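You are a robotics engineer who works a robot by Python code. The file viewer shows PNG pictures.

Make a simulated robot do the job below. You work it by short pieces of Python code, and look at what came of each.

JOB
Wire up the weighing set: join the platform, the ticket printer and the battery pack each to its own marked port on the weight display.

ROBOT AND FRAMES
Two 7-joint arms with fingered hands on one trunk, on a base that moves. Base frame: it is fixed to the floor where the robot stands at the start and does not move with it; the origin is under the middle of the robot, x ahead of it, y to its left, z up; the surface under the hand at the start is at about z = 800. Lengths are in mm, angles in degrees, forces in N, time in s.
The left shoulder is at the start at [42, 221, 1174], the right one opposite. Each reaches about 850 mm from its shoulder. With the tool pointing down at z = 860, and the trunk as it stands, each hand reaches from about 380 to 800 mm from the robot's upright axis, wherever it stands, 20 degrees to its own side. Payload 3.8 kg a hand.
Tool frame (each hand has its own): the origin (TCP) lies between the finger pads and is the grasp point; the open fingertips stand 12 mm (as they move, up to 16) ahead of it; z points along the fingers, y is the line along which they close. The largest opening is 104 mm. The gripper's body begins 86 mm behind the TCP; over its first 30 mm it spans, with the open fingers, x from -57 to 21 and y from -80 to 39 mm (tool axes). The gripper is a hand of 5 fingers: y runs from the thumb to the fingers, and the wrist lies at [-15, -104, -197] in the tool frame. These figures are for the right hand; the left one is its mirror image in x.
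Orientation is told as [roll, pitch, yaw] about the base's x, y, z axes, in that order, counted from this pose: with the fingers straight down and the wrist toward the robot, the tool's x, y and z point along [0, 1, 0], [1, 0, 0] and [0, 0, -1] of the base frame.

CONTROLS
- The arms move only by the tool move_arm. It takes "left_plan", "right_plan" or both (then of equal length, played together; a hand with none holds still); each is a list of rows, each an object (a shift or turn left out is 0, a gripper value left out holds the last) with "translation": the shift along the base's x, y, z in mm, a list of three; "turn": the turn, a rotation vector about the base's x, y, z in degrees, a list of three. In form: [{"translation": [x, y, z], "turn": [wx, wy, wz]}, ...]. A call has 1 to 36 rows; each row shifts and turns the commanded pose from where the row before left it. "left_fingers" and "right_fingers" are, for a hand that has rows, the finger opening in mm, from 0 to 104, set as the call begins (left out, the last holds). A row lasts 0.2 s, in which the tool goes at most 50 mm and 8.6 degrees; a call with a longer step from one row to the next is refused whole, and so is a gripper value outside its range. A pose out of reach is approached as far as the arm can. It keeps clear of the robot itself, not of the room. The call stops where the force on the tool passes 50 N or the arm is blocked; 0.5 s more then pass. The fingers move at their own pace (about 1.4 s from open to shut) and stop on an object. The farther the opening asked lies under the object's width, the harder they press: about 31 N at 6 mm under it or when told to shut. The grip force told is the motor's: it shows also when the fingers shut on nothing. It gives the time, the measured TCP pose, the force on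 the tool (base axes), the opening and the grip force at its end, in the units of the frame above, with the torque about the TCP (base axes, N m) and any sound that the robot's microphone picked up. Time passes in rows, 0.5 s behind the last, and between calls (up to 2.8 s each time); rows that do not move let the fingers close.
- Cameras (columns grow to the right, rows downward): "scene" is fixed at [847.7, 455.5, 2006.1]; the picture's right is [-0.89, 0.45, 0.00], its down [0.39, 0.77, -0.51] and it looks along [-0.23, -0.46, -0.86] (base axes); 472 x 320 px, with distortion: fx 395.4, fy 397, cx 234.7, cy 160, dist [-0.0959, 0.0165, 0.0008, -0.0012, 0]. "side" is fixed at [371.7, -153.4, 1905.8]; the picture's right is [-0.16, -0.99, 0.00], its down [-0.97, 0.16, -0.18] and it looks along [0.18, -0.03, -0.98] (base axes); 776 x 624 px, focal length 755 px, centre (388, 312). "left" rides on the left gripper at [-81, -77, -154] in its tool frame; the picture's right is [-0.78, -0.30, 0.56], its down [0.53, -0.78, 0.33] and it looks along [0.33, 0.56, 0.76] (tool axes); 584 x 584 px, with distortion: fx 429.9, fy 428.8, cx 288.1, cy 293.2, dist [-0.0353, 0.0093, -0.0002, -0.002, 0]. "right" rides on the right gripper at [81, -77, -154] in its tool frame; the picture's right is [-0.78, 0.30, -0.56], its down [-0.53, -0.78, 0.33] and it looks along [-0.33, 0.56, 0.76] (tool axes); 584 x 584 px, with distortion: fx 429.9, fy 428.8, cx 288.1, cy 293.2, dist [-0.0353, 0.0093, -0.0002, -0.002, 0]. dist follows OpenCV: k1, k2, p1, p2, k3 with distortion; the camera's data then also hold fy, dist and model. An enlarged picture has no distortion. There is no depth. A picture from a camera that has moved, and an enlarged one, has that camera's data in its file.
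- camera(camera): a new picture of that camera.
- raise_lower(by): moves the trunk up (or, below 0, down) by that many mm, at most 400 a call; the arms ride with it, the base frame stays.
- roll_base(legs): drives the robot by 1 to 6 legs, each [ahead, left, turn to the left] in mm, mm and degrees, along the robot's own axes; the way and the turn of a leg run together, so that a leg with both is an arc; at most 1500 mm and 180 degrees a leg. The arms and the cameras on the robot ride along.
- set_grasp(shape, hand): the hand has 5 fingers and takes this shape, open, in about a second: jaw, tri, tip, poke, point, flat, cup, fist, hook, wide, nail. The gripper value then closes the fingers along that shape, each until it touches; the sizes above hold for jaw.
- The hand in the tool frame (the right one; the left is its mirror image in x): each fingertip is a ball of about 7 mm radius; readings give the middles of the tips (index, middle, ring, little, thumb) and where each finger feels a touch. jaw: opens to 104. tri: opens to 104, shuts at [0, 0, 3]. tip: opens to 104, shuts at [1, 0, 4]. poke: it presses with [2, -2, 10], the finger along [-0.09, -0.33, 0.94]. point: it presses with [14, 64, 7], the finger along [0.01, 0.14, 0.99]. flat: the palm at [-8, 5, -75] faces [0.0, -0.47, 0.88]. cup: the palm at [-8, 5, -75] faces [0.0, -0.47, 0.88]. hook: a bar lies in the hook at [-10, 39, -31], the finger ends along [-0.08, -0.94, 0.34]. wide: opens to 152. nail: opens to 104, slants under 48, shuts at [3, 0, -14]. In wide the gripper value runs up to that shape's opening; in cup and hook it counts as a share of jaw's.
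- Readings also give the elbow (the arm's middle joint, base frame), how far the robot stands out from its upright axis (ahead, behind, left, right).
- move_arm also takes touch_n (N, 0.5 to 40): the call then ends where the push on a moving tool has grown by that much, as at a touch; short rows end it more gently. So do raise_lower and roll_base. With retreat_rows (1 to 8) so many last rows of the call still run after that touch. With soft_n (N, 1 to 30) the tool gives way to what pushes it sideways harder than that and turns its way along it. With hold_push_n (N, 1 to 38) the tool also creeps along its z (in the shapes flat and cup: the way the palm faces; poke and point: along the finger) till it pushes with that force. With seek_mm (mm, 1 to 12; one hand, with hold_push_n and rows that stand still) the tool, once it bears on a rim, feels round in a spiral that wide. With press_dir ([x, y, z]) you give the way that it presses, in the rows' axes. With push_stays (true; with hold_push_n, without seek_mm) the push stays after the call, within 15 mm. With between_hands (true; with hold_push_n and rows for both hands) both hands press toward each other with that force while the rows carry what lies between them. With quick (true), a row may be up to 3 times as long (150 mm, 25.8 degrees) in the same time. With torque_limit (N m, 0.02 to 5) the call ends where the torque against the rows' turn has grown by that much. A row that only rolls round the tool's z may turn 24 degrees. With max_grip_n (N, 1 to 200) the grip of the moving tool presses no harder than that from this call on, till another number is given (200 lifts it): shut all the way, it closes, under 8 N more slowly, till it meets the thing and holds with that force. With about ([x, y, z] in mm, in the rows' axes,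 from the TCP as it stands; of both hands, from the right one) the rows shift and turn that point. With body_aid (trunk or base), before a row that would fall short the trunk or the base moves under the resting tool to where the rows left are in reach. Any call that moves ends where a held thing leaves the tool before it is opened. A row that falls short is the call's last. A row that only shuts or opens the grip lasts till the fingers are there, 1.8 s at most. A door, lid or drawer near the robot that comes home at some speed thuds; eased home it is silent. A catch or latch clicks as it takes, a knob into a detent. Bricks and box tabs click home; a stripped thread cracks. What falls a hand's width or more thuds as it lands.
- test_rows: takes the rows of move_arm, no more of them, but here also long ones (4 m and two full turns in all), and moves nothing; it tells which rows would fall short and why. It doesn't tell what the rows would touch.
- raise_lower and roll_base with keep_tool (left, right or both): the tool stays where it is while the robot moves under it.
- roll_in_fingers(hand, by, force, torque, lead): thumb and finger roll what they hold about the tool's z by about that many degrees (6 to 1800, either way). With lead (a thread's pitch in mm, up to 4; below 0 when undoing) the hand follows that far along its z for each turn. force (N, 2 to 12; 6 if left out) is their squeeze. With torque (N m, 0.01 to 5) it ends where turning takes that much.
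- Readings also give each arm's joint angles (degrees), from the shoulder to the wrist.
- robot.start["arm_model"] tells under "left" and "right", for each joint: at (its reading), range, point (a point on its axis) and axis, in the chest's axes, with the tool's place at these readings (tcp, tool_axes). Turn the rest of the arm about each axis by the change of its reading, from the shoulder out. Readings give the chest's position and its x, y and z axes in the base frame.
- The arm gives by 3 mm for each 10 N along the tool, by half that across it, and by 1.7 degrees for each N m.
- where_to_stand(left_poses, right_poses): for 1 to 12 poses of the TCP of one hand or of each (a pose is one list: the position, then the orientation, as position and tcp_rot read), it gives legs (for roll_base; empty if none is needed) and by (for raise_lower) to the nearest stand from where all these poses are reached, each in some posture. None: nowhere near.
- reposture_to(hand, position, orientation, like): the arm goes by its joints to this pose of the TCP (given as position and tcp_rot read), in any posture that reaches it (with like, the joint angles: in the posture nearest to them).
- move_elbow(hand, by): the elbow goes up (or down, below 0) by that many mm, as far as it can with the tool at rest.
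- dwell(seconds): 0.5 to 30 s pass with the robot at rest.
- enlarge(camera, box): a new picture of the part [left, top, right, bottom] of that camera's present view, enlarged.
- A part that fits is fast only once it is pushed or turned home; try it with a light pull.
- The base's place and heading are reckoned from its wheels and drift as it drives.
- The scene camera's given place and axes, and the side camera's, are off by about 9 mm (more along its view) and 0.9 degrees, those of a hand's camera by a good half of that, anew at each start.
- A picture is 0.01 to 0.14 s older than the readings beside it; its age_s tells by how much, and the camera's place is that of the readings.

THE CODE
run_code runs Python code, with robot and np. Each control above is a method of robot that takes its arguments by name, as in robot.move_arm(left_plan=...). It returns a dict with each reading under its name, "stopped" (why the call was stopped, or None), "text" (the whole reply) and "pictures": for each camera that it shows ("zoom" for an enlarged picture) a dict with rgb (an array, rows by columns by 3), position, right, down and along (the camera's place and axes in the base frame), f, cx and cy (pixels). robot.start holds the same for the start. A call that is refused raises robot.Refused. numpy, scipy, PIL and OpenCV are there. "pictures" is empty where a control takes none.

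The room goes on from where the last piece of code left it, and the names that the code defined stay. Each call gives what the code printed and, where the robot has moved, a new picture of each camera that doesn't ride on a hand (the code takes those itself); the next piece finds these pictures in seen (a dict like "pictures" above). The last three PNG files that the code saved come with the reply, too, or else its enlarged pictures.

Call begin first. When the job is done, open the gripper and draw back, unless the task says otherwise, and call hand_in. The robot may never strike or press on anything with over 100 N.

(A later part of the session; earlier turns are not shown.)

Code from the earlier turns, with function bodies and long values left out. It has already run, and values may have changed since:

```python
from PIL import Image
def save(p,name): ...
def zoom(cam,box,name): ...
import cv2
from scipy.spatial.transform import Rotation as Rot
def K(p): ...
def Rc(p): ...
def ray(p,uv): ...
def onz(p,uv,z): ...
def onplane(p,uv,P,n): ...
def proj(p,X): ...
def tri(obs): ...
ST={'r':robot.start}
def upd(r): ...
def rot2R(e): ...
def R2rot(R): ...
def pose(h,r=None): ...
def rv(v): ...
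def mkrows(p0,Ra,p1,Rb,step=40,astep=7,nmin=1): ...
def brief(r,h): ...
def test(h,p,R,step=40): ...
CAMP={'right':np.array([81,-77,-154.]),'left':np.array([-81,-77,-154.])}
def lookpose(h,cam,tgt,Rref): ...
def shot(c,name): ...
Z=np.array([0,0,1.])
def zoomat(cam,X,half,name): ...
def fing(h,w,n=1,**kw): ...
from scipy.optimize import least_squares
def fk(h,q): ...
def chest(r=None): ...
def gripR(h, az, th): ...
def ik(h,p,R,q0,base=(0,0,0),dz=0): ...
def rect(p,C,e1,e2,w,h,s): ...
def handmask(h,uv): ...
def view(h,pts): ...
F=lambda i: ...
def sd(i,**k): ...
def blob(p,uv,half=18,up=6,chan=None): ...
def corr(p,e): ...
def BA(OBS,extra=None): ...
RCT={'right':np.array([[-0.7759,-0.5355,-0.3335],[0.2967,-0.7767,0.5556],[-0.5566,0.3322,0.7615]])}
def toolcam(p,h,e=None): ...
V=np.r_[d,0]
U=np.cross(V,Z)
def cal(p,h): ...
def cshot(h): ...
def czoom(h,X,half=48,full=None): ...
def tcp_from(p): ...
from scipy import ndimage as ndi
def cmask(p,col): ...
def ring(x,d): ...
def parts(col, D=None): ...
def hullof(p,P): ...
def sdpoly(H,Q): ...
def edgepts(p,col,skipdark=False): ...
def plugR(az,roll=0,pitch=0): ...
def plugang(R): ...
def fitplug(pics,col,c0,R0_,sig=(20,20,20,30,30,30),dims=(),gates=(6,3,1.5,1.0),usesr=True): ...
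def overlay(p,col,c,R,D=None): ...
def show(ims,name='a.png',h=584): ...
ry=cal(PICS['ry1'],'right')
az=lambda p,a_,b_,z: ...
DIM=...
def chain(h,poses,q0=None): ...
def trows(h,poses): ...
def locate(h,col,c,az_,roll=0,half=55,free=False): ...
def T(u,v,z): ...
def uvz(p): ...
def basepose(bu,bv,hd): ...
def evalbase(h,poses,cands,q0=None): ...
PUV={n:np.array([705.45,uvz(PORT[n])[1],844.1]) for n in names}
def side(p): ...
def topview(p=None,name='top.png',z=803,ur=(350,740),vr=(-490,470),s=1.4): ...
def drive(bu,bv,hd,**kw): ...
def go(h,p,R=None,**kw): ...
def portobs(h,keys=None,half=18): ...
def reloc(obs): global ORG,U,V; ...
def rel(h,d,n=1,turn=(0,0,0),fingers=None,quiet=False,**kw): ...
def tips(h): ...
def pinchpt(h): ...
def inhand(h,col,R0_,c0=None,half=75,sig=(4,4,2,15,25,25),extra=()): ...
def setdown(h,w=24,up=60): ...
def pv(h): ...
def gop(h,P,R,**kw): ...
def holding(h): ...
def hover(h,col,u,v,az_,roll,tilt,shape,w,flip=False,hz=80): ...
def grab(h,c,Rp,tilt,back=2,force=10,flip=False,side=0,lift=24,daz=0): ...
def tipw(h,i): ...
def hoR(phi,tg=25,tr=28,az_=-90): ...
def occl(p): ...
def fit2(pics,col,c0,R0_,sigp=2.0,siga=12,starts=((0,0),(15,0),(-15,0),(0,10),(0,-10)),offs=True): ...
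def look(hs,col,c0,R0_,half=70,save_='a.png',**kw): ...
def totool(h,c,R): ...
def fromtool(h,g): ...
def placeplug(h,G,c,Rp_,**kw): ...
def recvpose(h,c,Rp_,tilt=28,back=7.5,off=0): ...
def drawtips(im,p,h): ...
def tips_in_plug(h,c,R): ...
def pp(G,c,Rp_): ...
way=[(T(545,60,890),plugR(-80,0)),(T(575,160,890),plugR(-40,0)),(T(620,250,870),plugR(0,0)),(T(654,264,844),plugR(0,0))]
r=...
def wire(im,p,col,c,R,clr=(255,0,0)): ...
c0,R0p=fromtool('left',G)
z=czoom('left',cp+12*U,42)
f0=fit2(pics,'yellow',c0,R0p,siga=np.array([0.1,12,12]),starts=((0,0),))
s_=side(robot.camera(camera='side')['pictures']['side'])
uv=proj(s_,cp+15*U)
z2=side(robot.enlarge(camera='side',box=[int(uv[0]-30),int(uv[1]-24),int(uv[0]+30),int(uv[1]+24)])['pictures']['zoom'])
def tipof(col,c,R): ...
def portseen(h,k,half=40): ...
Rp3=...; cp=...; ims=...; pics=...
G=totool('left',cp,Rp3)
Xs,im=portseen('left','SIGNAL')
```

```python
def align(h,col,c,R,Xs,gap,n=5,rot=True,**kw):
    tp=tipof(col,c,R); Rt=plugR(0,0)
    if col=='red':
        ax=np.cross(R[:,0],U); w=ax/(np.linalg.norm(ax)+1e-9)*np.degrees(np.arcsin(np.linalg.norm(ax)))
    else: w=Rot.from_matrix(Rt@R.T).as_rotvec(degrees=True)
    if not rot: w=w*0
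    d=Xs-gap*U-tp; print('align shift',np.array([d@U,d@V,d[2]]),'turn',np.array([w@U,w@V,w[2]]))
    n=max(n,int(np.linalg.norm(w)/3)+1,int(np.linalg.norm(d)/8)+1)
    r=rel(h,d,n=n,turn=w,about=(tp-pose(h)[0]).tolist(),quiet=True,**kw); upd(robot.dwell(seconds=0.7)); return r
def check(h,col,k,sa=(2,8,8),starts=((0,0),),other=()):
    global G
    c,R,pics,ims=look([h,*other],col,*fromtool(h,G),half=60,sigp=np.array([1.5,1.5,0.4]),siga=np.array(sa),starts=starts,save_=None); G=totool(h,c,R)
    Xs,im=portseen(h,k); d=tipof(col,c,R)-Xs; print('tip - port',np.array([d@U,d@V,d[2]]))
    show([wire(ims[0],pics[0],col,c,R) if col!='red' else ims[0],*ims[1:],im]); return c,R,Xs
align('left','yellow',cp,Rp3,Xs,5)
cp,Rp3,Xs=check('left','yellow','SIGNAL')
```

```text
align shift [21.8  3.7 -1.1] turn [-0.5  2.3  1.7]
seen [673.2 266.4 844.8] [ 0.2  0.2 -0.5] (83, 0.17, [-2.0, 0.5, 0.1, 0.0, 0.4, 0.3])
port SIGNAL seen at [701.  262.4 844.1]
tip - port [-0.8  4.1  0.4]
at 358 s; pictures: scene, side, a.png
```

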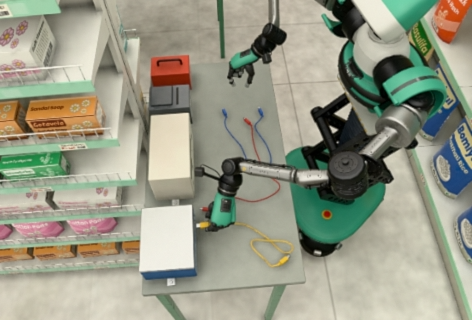

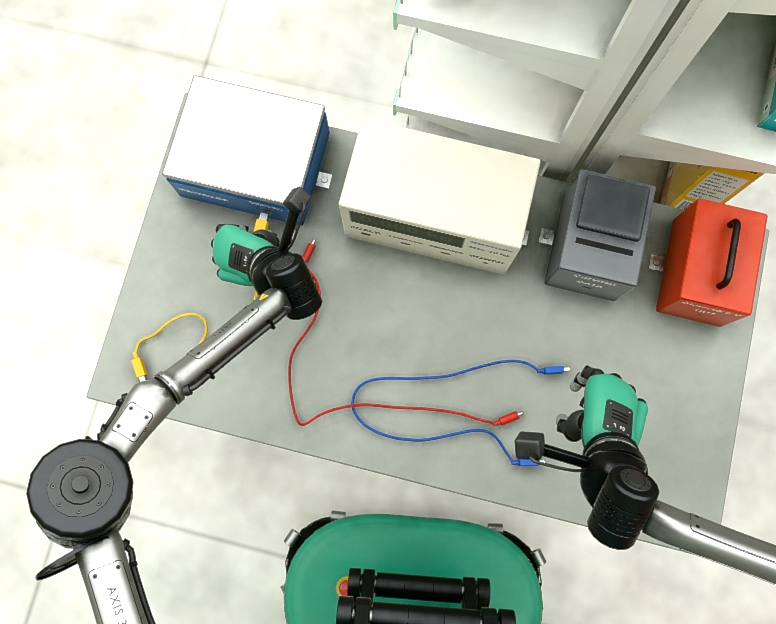

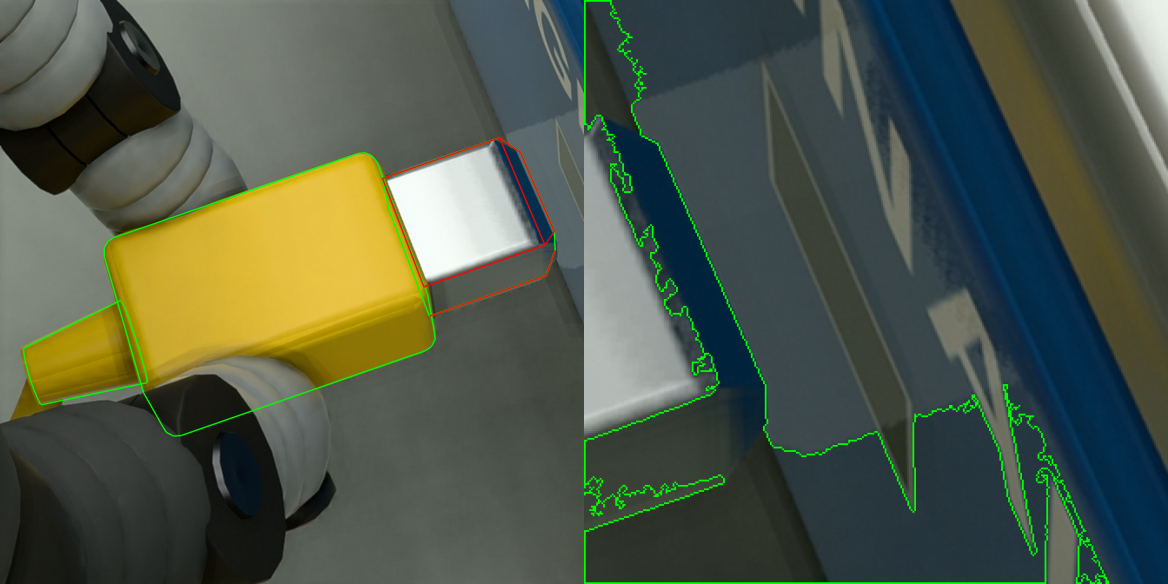

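```python
PDIM={'SIGNAL':(13.1,9.1),'SCALE':(13.1,9.1),'PRINTER':(13.4,5.7),'COMP':(13.4,5.7),'DATA':(13.4,5.7),'POWER':(6.6,),'OUT':(6.6,)}
def outline(k,g):
    d=PDIM[k]
    if len(d)==1: a_=np.arange(48)*np.pi/24; yz=(d[0]/2+g)*np.c_[np.cos(a_),np.sin(a_)]
    else:
        w,h=d[0]/2,d[1]/2; t=np.linspace(-.9,.9,12); o=np.ones(12)
        yz=np.vstack([np.c_[t*w,o*(h+g)],np.c_[o*(w+g),-t*h],np.c_[-t*w,-o*(h+g)],np.c_[-o*(w+g),t*h]])
    return yz[:,:1]*V+yz[:,1:]*Z
def portseen(h,k,half=45,rng=3.5,z=None):
    X=T(*PUV[k]); z=z or czoom(h,X,half); g=np.log(np.asarray(z['rgb']).astype(np.float32).sum(2)+30)
    ri,ro=outline(k,-0.35),outline(k,0.3); ui,uo=proj(z,X+ri),proj(z,X+ro); u0=proj(z,X)
    dirs=(U,V) if abs((X-z['position'])@U)<abs((X-z['position'])[2]) else (Z,V)
    J=np.array([proj(z,X+dirs[0])-u0,proj(z,X+dirs[1])-u0])
    ds=np.stack(np.meshgrid(np.arange(-rng,rng,0.06),np.arange(-rng,rng,0.06)),-1).reshape(-1,2); sh=ds@J
    def samp(u): P=(u[None]+sh[:,None]); return ndi.map_coordinates(g,[P[...,1],P[...,0]],order=1,mode='nearest')
    sc=np.clip(samp(uo)-samp(ui),-0.4,0.4).mean(1); w=sc>sc.max()-0.012; d=ds[w].mean(0)
    Xs=X+d[0]*dirs[0]+d[1]*dirs[1]; im=np.asarray(z['rgb']).astype(np.uint8).copy()
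    for u in proj(z,Xs+outline(k,0)): cv2.circle(im,(int(round(u[0])),int(round(u[1]))),1,(0,255,0),-1)
    print('port',k,'seen at',uvz(Xs),'score',round(float(sc.max()),2)); return Xs,im
def campose(h): return tcp_from(cshot(h))
def totool(h,c,R):
    P,Rh=campose(h); return Rh.T@(c-P),Rh.T@R
def fromtool(h,g):
    P,Rh=campose(h); return P+Rh@g[0],Rh@g[1]
G=totool('left',cp,Rp3); print(G[0], campose('left')[0]-pose('left')[0])
cp,Rp3,Xs=check('left','yellow','SIGNAL'); print(G[0])
```

```text
[-5.1 -2.8  7.5] [-1.5  1.9  1.4]
seen [673.2 266.3 844.8] [ 0.4  0.1 -0.8] (83, 0.17, [-0.0, -0.0, 0.0, -0.0, 0.3, 0.2])
port SIGNAL seen at [708.2 261.1 844.1] score 0.19
tip - port [-8.   5.4  0.3]
[-5.1 -2.8  7.5]
at 358 s; pictures: a.png
```

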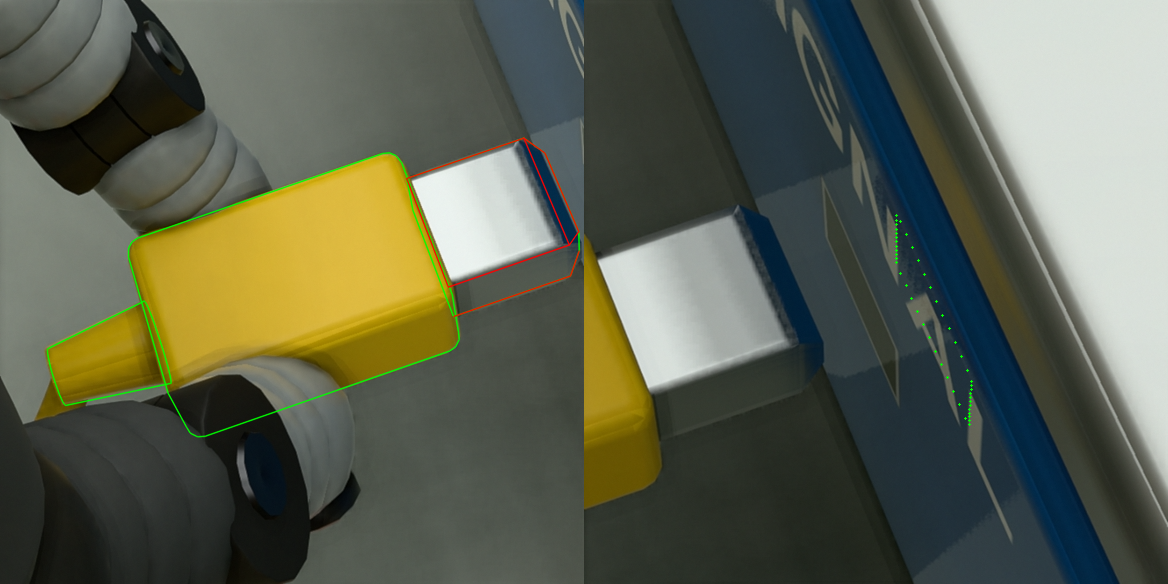

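```python
def portseen(h,k,half=45,rng=3.5,z=None):
    X=T(*PUV[k]); z=z or czoom(h,X,half); L=np.log(cv2.GaussianBlur(np.asarray(z['rgb']).astype(np.float32),(0,0),1.0)+15)
    ri,ro=outline(k,-0.4),outline(k,0.35); ui,uo=proj(z,X+ri),proj(z,X+ro); uc=proj(z,X+ri*0.5); u0=proj(z,X)
    dirs=(U,V) if abs((X-z['position'])@U)<abs((X-z['position'])[2]) else (Z,V)
    J=np.array([proj(z,X+dirs[0])-u0,proj(z,X+dirs[1])-u0])
    ds=np.stack(np.meshgrid(np.arange(-rng,rng,0.06),np.arange(-rng,rng,0.06)),-1).reshape(-1,2); sh=ds@J
    def samp(u): P=(u[None]+sh[:,None]).astype(np.float32); return cv2.remap(L,P[...,0],P[...,1],cv2.INTER_LINEAR,borderMode=cv2.BORDER_REPLICATE)
    I,O,C=samp(ui),samp(uo),samp(uc); m=np.median(C,1,keepdims=True)
    sc=np.clip((O-m).mean(2),-0.3,0.3).mean(1)-2*np.clip(np.abs(I-m).mean(2),0,0.3).mean(1)-2*np.clip(np.abs(C-m).mean(2),0,.3).mean(1)
    w=(sc>sc.max()-0.01)&(np.linalg.norm(ds-ds[sc.argmax()],axis=1)<0.6); d=ds[w].mean(0)
    Xs=X+d[0]*dirs[0]+d[1]*dirs[1]; im=np.asarray(z['rgb']).astype(np.uint8).copy()
    for u in proj(z,Xs+outline(k,0)): cv2.circle(im,(int(round(u[0])),int(round(u[1]))),1,(0,255,0),-1)
    print('port',k,'seen at',uvz(Xs),'score',round(float(sc.max()),2)); return Xs,im
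cp,Rp3,Xs=check('left','yellow','SIGNAL')
```

```text
seen [673.2 266.3 844.8] [ 0.4  0.5 -0.9] (83, 0.17, [-0.0, -0.0, 0.0, 0.3, 0.1, 0.0])
port SIGNAL seen at [704.1 264.3 844.1] score -0.07
tip - port [-4.   2.3  0.3]
at 358 s; pictures: a.png
```

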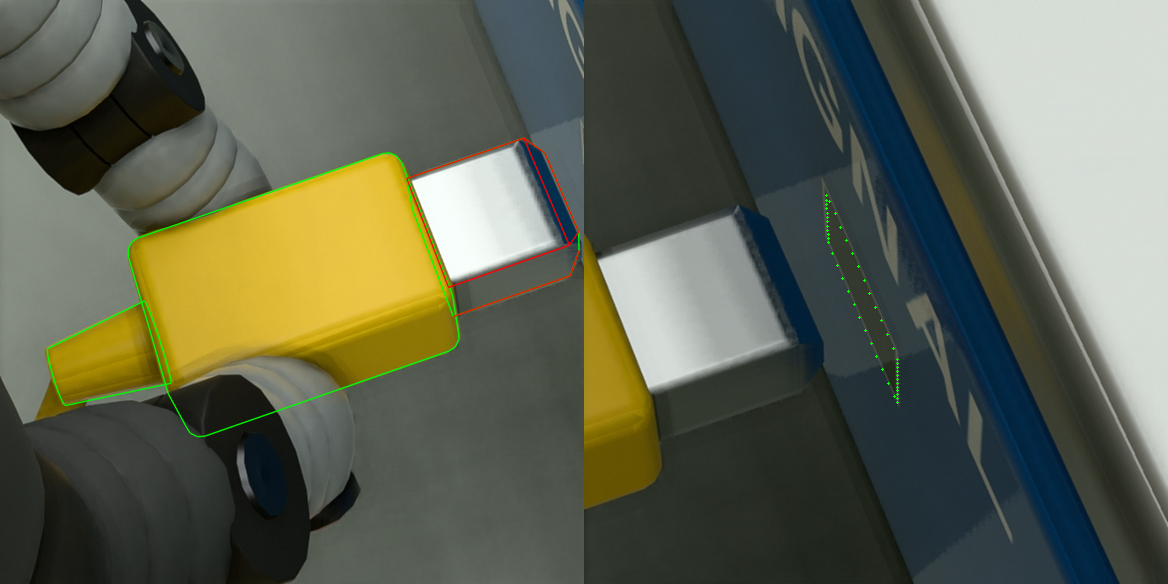

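```python
align('left','yellow',cp,Rp3,Xs,4,n=2,rot=False)
cp,Rp3,Xs=check('left','yellow','SIGNAL'); brief(ST['r'],'left')
d=tipof('yellow',cp,Rp3)-Xs
if abs(d@V)<1.0 and abs(d[2])<1.5:
    p0=pose('left')[0]
    r=rel('left',U*18,n=18,touch_n=4); print('moved',uvz(pose('left')[0])-uvz(p0)); print(r['text'][-400:])
    show([czoom('left',T(695,264,844),60)['rgb']],'b.png')
```

```text
align shift [-0.  -2.3 -0.3] turn [ 0.  0. -0.]
seen [672.7 261.9 842.9] [ 0.3  0.4 -0.4] (83, 0.17, [0.0, -0.0, 0.0, -0.2, -0.6, -0.3])
port SIGNAL seen at [704.4 263.6 844.1] score -0.04
tip - port [-4.8 -1.6 -1.4]
left t 359.1 pos [717.3, -10.9, 847.6] rot [-25.4, 0.3, 68.7] F [-1.0, -0.6, 0.1] T [-0.04, 0.03, -0.01] w 8.4 g 19.8 J [93.1, 35.5, -110.8, 75.4, 47.5, -74.9, 145.8] stop: None
   left_touch [[-1.8, 6.1, 4.1], None, None, None, [0.8, -11.4, 3.7]]
at 359 s; pictures: scene, side, a.png
```

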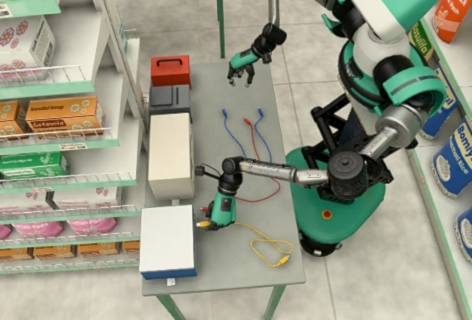

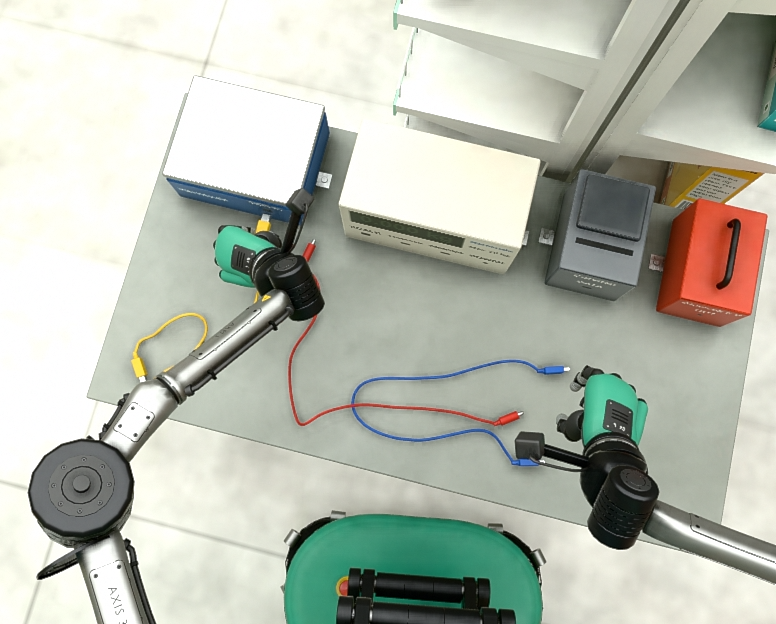

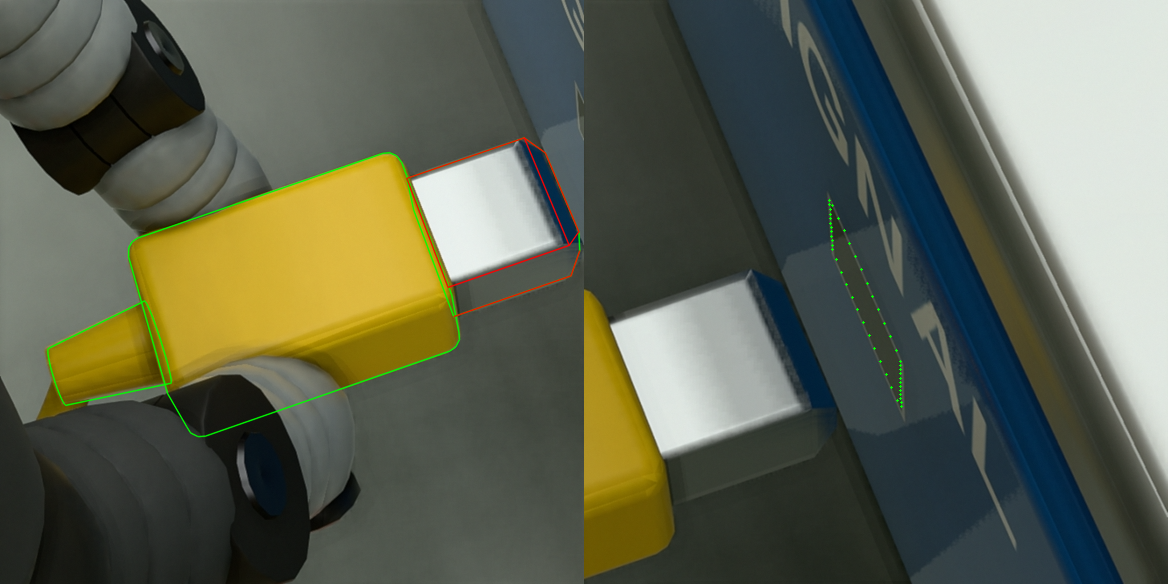

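```python
def rows_(h,rows,**kw):
    r=upd(robot.move_arm(**{h+'_plan':[{'translation':np.array(x,float).tolist()} for x in rows]},**kw)); brief(r,h); return r
p0=pose('left')[0]
r=rows_('left',[1.1*V+0.7*Z]+[U*1.0]*19,touch_n=4); print('moved',uvz(pose('left')[0])-uvz(p0)); print(r['text'][-400:])
show([czoom('left',T(695,264,844),60)['rgb']],'b.png')
```

```text
left t 361.7 pos [722.7, -12.8, 847.9] rot [-25.4, 0.4, 68.7] F [0.0, -0.7, 0.2] T [-0.02, -0.01, 0.02] w 8.3 g 20.3 J [93.3, 33.9, -112.0, 73.1, 48.6, -73.6, 145.5] stop: stopped in row 11 (left hand): the force on the tool changed by as much as was asked; the commanded pose now lies on the row's line, as far along as the tool got
   left_touch [[-1.4, 6.1, 4.4], None, None, None, [-0.2, -11.2, 3.1]]
moved [5.7 0.3 0.3]
own, up): [-245.0, 211.0]
robot x, y, heading: [12.1, -142.0, -13.0]
stands out: [679.0, 354.0, 438.0, 528.0]
chest position: [13.6, -141.2, 1178.1]
chest axes: [[0.9682, -0.2232, -0.113], [0.2246, 0.9744, 0.0], [0.1101, -0.0254, 0.9936]]
stopped in row 11 (left hand): the force on the tool changed by as much as was asked; the commanded pose now lies on the row's line, as far along as the tool got
at 362 s; pictures: scene, side, b.png
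```

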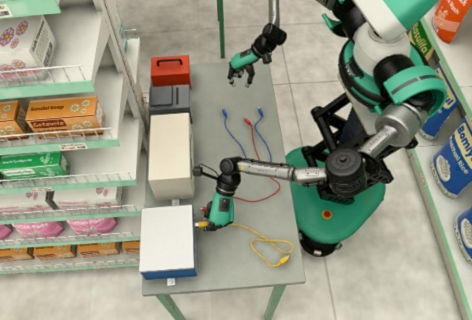

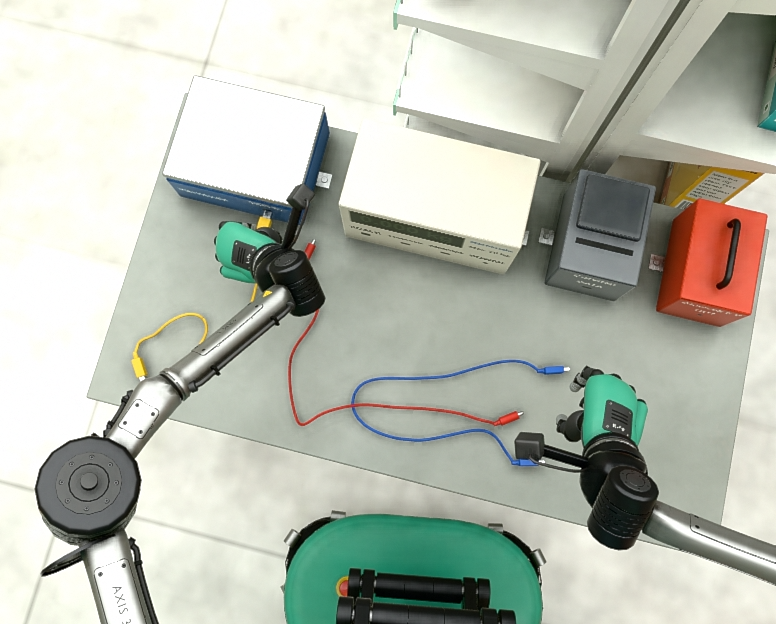

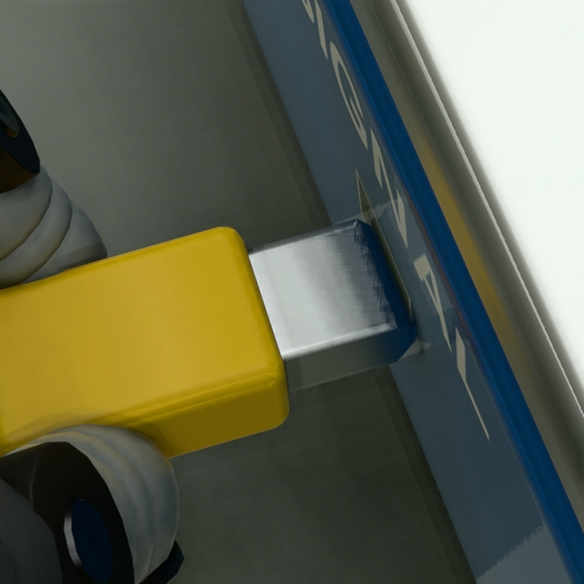

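```python
cp,Rp3,Xs=check('left','yellow','SIGNAL',sa=(4,10,10),starts=((0,0),(0,-5),(8,0),(-8,0))); im0=np.array(Image.open('a.png'))
rel('left',-3*U,n=3,quiet=True); upd(robot.dwell(seconds=0.7))
cp,Rp3,Xs=check('left','yellow','SIGNAL',sa=(4,10,10),starts=((0,0),(8,0),(-8,0))); print(G[0])
s_=side(robot.camera(camera='side')['pictures']['side']); uv=proj(s_,T(695,264,844))
z2=side(robot.enlarge(camera='side',box=[int(uv[0]-25),int(uv[1]-20),int(uv[0]+25),int(uv[1]+20)])['pictures']['zoom'])
uv=proj(seen['scene'],T(695,264,844)); z3=robot.enlarge(camera='scene',box=[int(uv[0]-24),int(uv[1]-16),int(uv[0]+24),int(uv[1]+16)])['pictures']['zoom']
show([im0[:,:584],z2['rgb'],z3['rgb']],'b.png',480)
```

```text
seen [677.6 263.  844.1] [-2.4  1.5 -1.9] (87, 0.15, [-0.5, -0.4, 0.0, 1.0, 1.5, -2.6])
port SIGNAL seen at [705.5 267.6 844.1] score -0.09
tip - port [-1.  -5.7 -0.9]
seen [674.3 263.5 843.7] [-2.3  1.7 -2.3] (87, 0.15, [-0.0, -0.0, -0.0, 0.3, 0.4, -0.0])
port SIGNAL seen at [704.  264.4 844.1] score -0.06
tip - port [-2.8 -2.  -1.5]
[-4.6 -3.2  7.2]
at 363 s; pictures: scene, side, a.png, b.png
```

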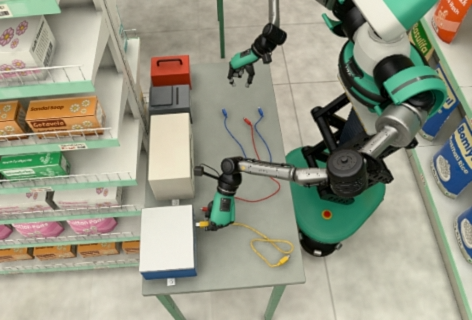

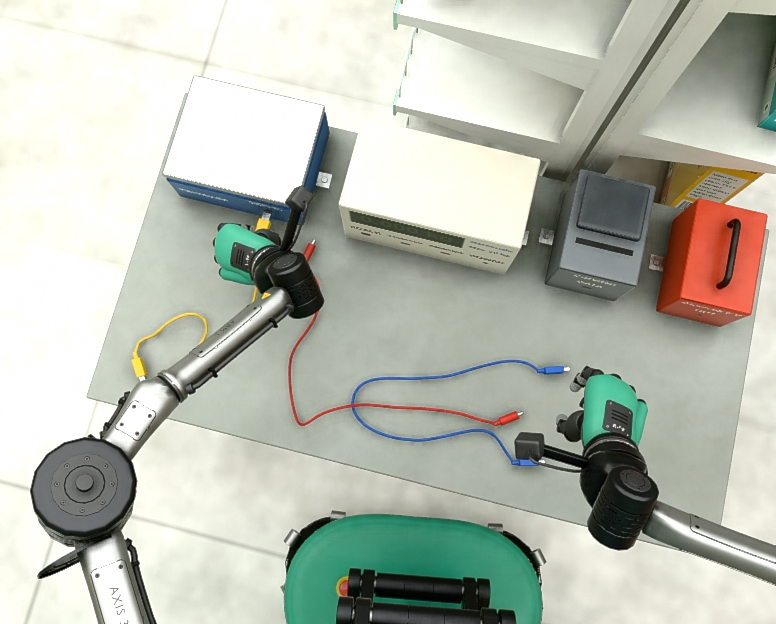

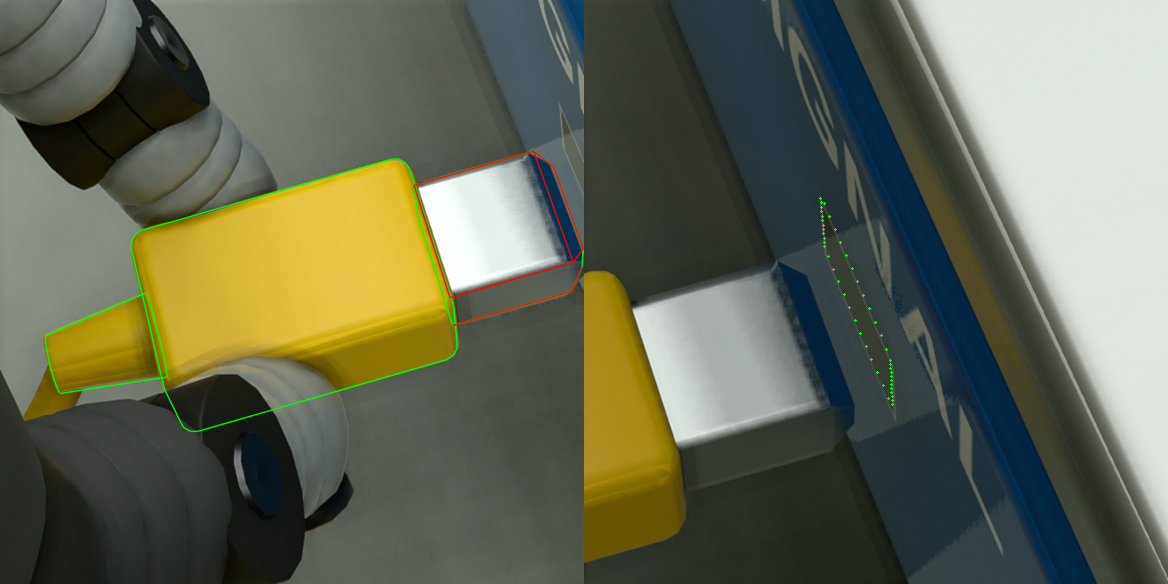

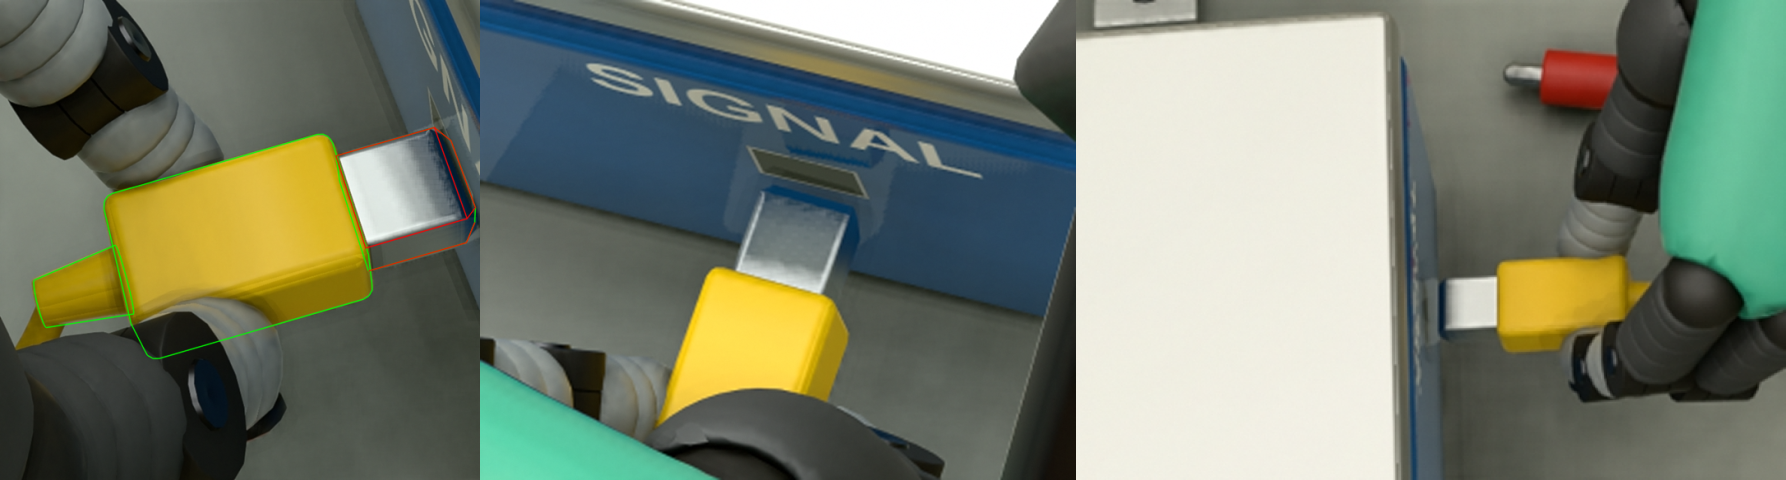

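```python
def chain(h,poses,q0=None):
    q=np.array(ST['r'][h+'_joint angles']) if q0 is None else q0
    for p,R in poses:
        q,e,m,el=ik(h,p,R,q,ST['r']['robot x, y, heading']); print(h,uvz(p),q,'err',round(e,1),'margin',round(m))
    return q
def handpts(h):
    B=np.array([[x,y,z] for x in(-58,24) for y in(-60,50) for z in(-129,-40)]+[[x,y,10] for x in(-10,10) for y in(-25,25)]+[[81+a,-77+b_,-154+c_] for a in(-22,22) for b_ in(-22,22) for c_ in(-22,22)]+[[-15+a,-104+b_,-197+c_] for a in(-50,50) for b_ in(-50,50) for c_ in(-50,50)],float)
    return B*[1 if h=='right' else -1,1,1]
def observer(h,X,azs=(55,),els=(15,),dist=430,px=((190,260),(250,190))):
    best=[]; q0=np.array(ST['r'][h+'_joint angles'])
    for az_ in azs:
      for el in els:
        d=plugR(az_,0,-el)[:,0]; cam=X-dist*d
        for uv in px:
            if h=='left': uv=(576-uv[0],uv[1])
            a_=RCT[h]@np.array([(uv[0]-288)/430,(uv[1]-293)/430,1]); a_/=np.linalg.norm(a_)
            Rb=Rot.align_vectors([d],[a_])[0].as_matrix()
            for psi in range(0,360,20):
                R=rv(d*psi)@Rb; P=cam-R@CAMP[h]; pts=np.array([uvz(P+R@b_) for b_ in handpts(h)])
                if pts[:,2].min()<845 or pts[:,0].max()>675 or R[2,2]>0.3: continue
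                q,e,m,_=ik(h,P,R,q0,ST['r']['robot x, y, heading'])
                if e<1: best.append((min(m,25)-0.03*np.abs(q-q0).sum(),az_,el,uv,psi,P,R,q))
    best.sort(key=lambda t:-t[0])
    for b_ in best[:3]: print(round(b_[0]),b_[1:5],uvz(b_[5]),R2rot(b_[6]),b_[7])
    return best[0][5],best[0][6]
PO,RO=observer('right',T(*PUV['SIGNAL']),azs=(50,60))
trows('right',[(PO,RO)])
```

```text
1 (60, 15, (190, 260), 120) [638.4  30.6 932.8] [-40.1 -27.5  77.9] [  84.4   35.3  -98.4   92.6 -154.2    1.  -162.8]
1 (60, 15, (250, 190), 120) [650.3  11.5 916.8] [-42.9 -13.2  74.2] [  95.2   32.3 -109.5   94.9 -155.6   13.3 -159.5]
-4 (50, 15, (190, 260), 160) [590.5  36.  884.8] [ 11.8 -42.7  23.7] [  35.6   27.9  -53.    99.2 -157.2   15.4 -154.3]
every row is in reach
right fingertips at the last pose, as now bent (base frame): [[609.0, -197.0, 941.0], [574.0, -234.0, 968.0], [579.0, -246.0, 982.0], [582.0, -253.0, 992.0], [600.0, -236.0, 921.0]]
at 363 s; pictures: scene, side
```

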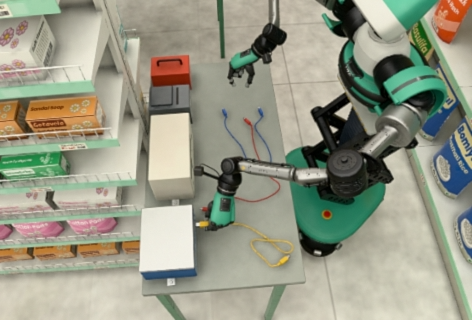

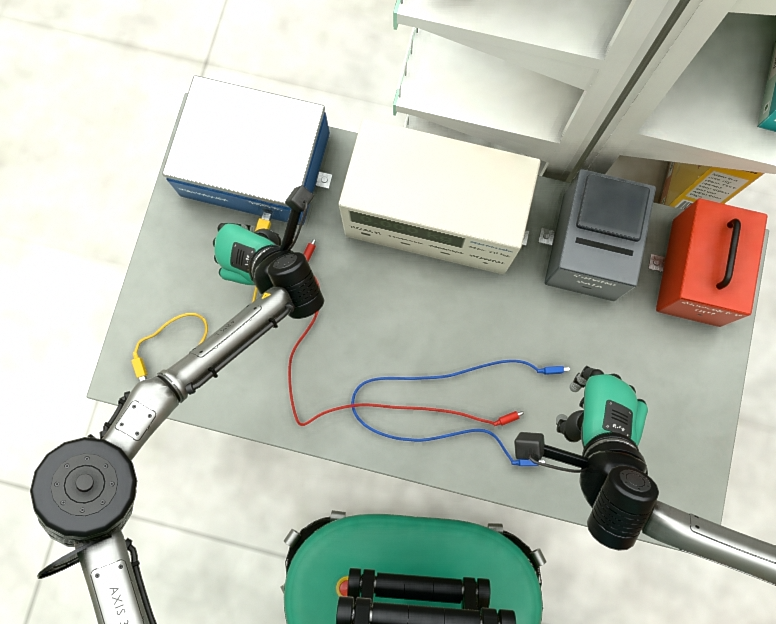

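```python
rel('left',-2*U,n=2,quiet=True)
go('right',PO-40*U,RO,step=25,quiet=True); go('right',PO,RO,step=20); upd(robot.dwell(seconds=0.7))
z=czoom('right',T(690,264,844),35); cp,Rp3=fromtool('left',G)
show([cshot('right')['rgb'],z['rgb'],overlay(z,'yellow',cp,Rp3)])
```

```text
!!! fell short by 135.4
right t 367.1 pos [484.7, -300.4, 951.7] rot [-5.2, -24.5, 14.9] F [0.4, 0.9, -0.5] T [0.04, -0.02, 0.01] w 31.6 g 0.0 J [66.9, 52.5, -76.3, 128.7, -163.6, 57.5, -119.7] stop: None
   left_touch [[-0.9, 6.3, 4.1], None, None, None, [0.6, -10.9, 3.7]]
!!! fell short by 144.7
at 368 s; pictures: scene, side, a.png
```

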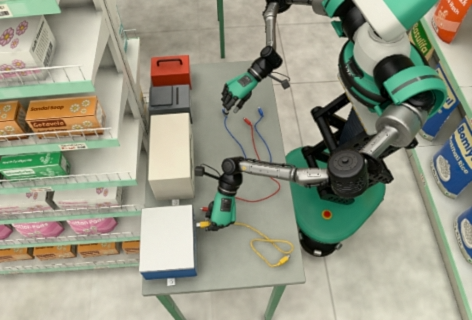

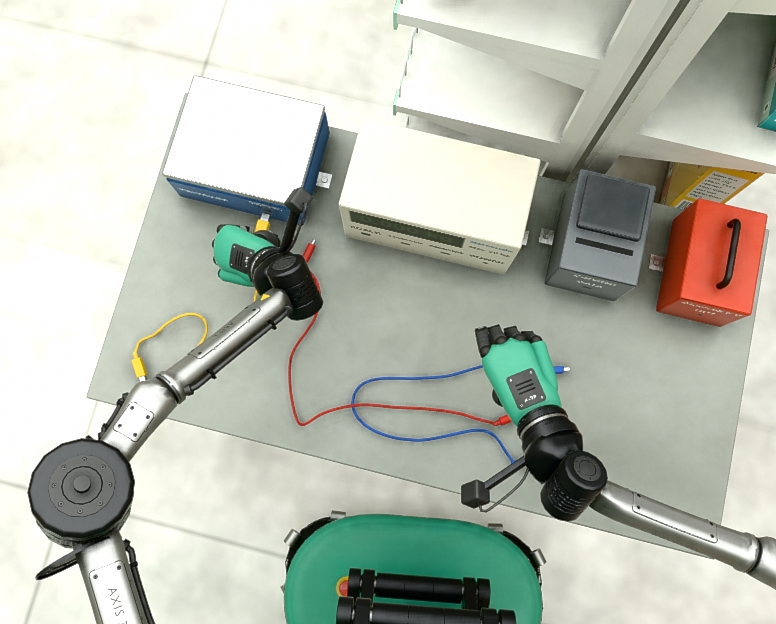

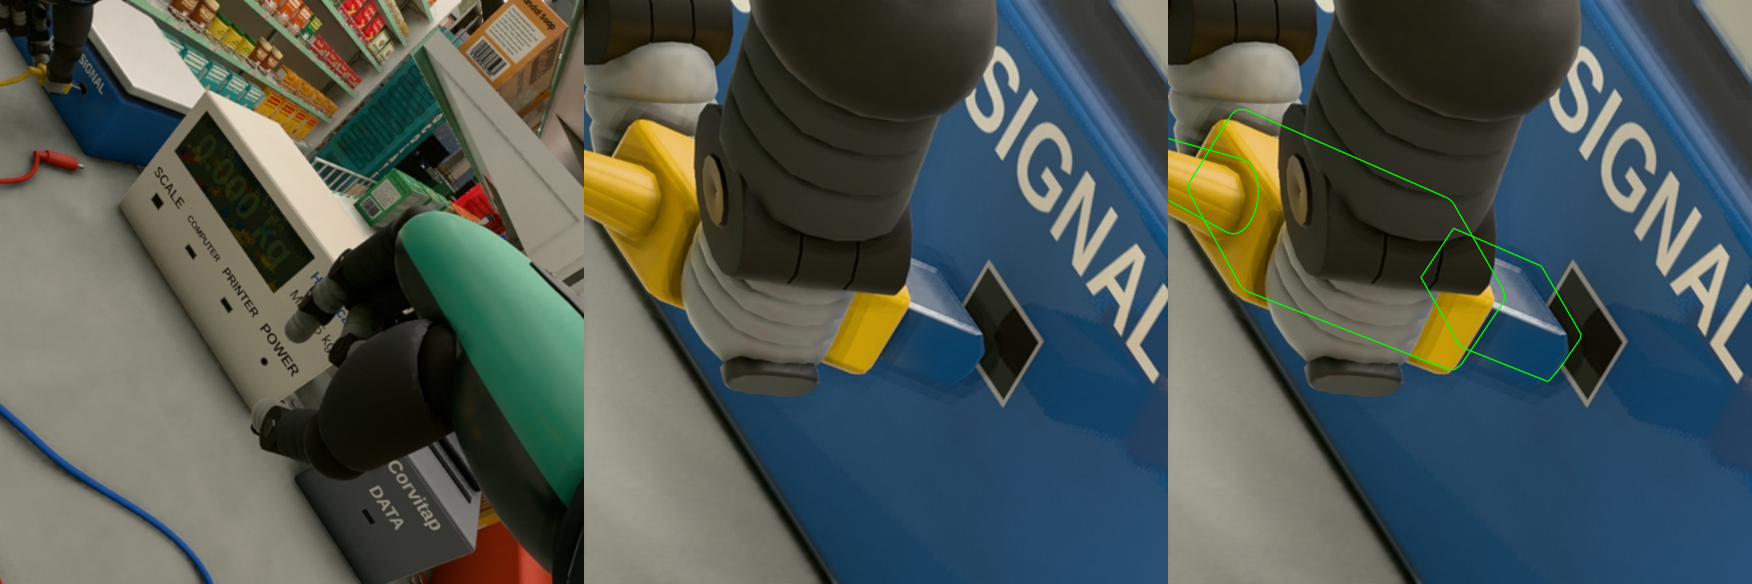

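```python
def regview(h,k,c0,half):
    X=T(*PUV[k]); z=czoom(h,(c0+X)/2,half); Xs,im=portseen(h,k,z=z)
    v=Xs-z['position']; v/=np.linalg.norm(v); d=X-Xs; d-=v*(d@v)
    q=dict(z); q['position']=z['position']+d; q['shift']=d; q['tgt']=c0; z['tgt']=c0; q['occ']=occl(z); return q,im
def check2(h,col,k,o,sa=(3,6,6),halves=(62,36),starts=((0,0),)):
    c0,R0_=fromtool(h,G); a_,ia=regview(h,k,c0,halves[0]); b_,ib=regview(o,k,c0,halves[1])
    global _OS
    c,R,info,off=fit3([a_,b_],col,c0+a_['shift'],R0_,sigp=np.array([1.5,1.5,1.5]),siga=np.array(sa),starts=starts)
    d=tipof(col,c,R)-T(*PUV[k]); print('plug',plugang(R),info,'tip - port',np.array([d@U,d@V,d[2]]))
    ims=[]
    for p,i in((a_,ia),(b_,ib)):
        q=dict(p); q['rgb']=i; im=overlay(q,col,c,R)
        ims.append(im)
    show(ims); return c,R,a_,b_
import inspect
def fit3(pics,col,c0,R0_,**kw):
    Qs=[edgepts(p,col) for p in pics]; D=DIM[col]; b,s,t=parts(col); sigp=kw['sigp']; siga=kw['siga']
    def dist(x,Qs):
        c=c0+R0_@x[:3]; R=R0_@rv(x[3:6]); out=[]
        for p,Q in zip(pics,Qs):
            sc=((c-p['position'])@p['along'])/p['f']
            out.append(np.minimum(sdpoly(hullof(p,c+b@R.T),Q),sdpoly(hullof(p,c+s@R.T),Q))*sc if len(Q) else np.zeros(0))
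        return out
    def select(x,g):
        c=c0+R0_@x[:3]; R=R0_@rv(x[3:6]); sel=[]
        for p,Q,d in zip(pics,Qs,dist(x,Qs)):
            if not len(Q): sel.append(Q); continue
            sc=((c-p['position'])@p['along'])/p['f']; ok=np.abs(d)<g
            ok&=np.linalg.norm(Q-proj(p,c-R[:,0]*(D['L']/2+D['SL']+1)),axis=1)*sc>5.5
            if R[:,0]@(c-p['position'])<0.1*np.linalg.norm(c-p['position']): ok&=sdpoly(hullof(p,c+t@R.T),Q)*sc>0.8
            sel.append(Q[ok][::2])
        return sel
    prior=lambda x:np.r_[x[:3]/sigp,x[3:6]/siga]
    def run(x,gates):
        for g in gates:
            sel=select(x,g); k=max(0.2,g/4)
            def f(x):
                d=np.concatenate(dist(x,sel)); return np.r_[0.9*np.sign(d)*np.sqrt(np.log1p((d/k)**2)),prior(x)]
            x=least_squares(f,x,max_nfev=20).x
        return x
    def score(x):
        d=np.concatenate(dist(x,select(x,1.0))); return np.exp(-(d/0.25)**2).sum()-0.5*(prior(x)**2).sum()
    x=run(max([run(np.r_[0,0,0,0,a,b_].astype(float),(3,1.5)) for a,b_ in kw['starts']],key=score),(1.0,0.6)); ds=dist(x,select(x,1.0))
    return c0+R0_@x[:3],R0_@rv(x[3:6]),([len(d) for d in ds],[round(float(np.sqrt(np.mean(d**2))),2) if len(d) else None for d in ds],np.round(x,1).tolist()),None
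cp,Rp3,va,vb=check2('left','yellow','SIGNAL','right')
```

```text
port SIGNAL seen at [706.3 264.6 844.1] score 0.01
port SIGNAL seen at [705.5 261.  844.9] score -0.4
plug [-1.1 -0.3 -2.5] ([50, 45], [0.27, 0.22], [-2.6, 0.1, 0.1, -2.1, 0.2, 1.2]) tip - port [-7.6 -0.8  0. ]
at 368 s; pictures: a.png
```

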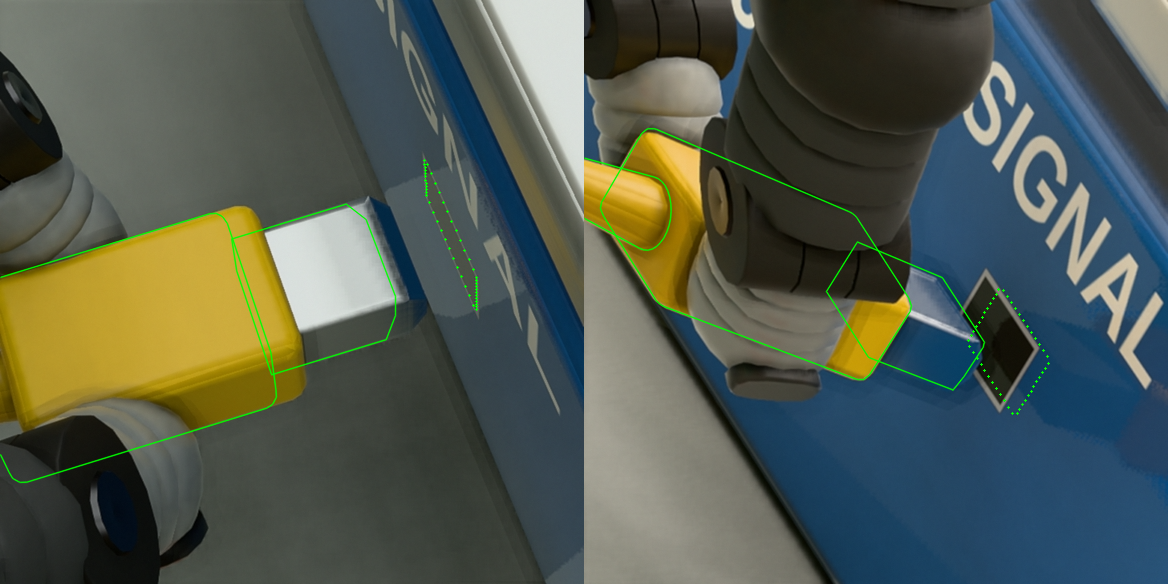

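```python
_ps=portseen
def portseen(h,k,half=45,rng=3.5,z=None):
    X=T(*PUV[k]); z=z or czoom(h,X,half); v=X-z['position']; v/=np.linalg.norm(v)
    if v@U<0.33: return _ps(h,k,half,rng,z)
    L=np.log(cv2.GaussianBlur(np.asarray(z['rgb']).astype(np.float32).max(2),(0,0),0.7)+15)
    ui,uo=proj(z,X+outline(k,-0.45)),proj(z,X+outline(k,0.33)); u0=proj(z,X)
    e1=np.cross(v,Z); e1/=np.linalg.norm(e1); e2=np.cross(v,e1); J=np.array([proj(z,X+e1)-u0,proj(z,X+e2)-u0])
    ds=np.stack(np.meshgrid(np.arange(-5,5,0.07),np.arange(-5,5,0.07)),-1).reshape(-1,2); sh=ds@J
    def samp(u): P=(u[None]+sh[:,None]).astype(np.float32); return cv2.remap(L,P[...,0],P[...,1],cv2.INTER_LINEAR,borderMode=cv2.BORDER_REPLICATE)
    sc=np.clip(samp(uo)-samp(ui),-1.2,1.2).mean(1); w=(sc>sc.max()-0.04)&(np.linalg.norm(ds-ds[sc.argmax()],axis=1)<0.6); d=ds[w].mean(0)
    Xs=X+d[0]*e1+d[1]*e2; im=np.asarray(z['rgb']).astype(np.uint8).copy()
    for u in proj(z,Xs+outline(k,0)): cv2.circle(im,(int(round(u[0])),int(round(u[1]))),1,(255,0,0),-1)
    print('port',k,'seen at',uvz(Xs),'score',round(float(sc.max()),2)); return Xs,im
cp,Rp3,va,vb=check2('left','yellow','SIGNAL','right',halves=(75,36))
```

```text
port SIGNAL seen at [706.3 264.7 844.1] score -0.02
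port SIGNAL seen at [705.4 264.1 843.9] score 0.87
plug [-1.  -1.4 -2.4] ([69, 46], [0.19, 0.27], [0.2, 0.5, -0.8, -3.2, 0.2, 1.3]) tip - port [-4.8 -0.5 -1. ]
at 368 s; pictures: a.png
```

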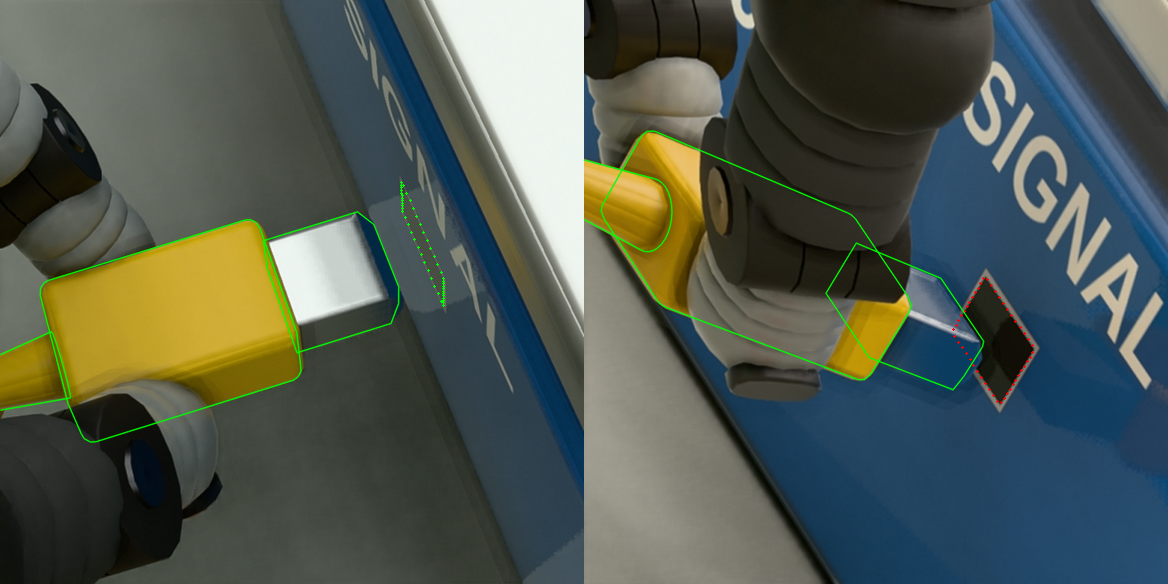

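```python
def setG(h,c,R,va): 
    global G
    G=totool(h,c-va['shift'],R)
setG('left',cp,Rp3,va)
align('left','yellow',cp,Rp3,T(*PUV['SIGNAL']),2.0,n=3)
cp,Rp3,va,vb=check2('left','yellow','SIGNAL','right',halves=(75,36)); setG('left',cp,Rp3,va)
```

```text
align shift [2.8 0.5 1. ] turn [ 1.4 -2.4  1. ]
port SIGNAL seen at [708.  267.2 844.1] score -0.16
port SIGNAL seen at [705.4 264.1 844. ] score 0.76
plug [ 8.4  0.3 -4. ] ([91, 20], [0.22, 0.48], [0.9, -0.4, 2.5, -0.4, 3.8, 8.1]) tip - port [-3.4  0.4 -0.2]
at 370 s; pictures: scene, side, a.png
```

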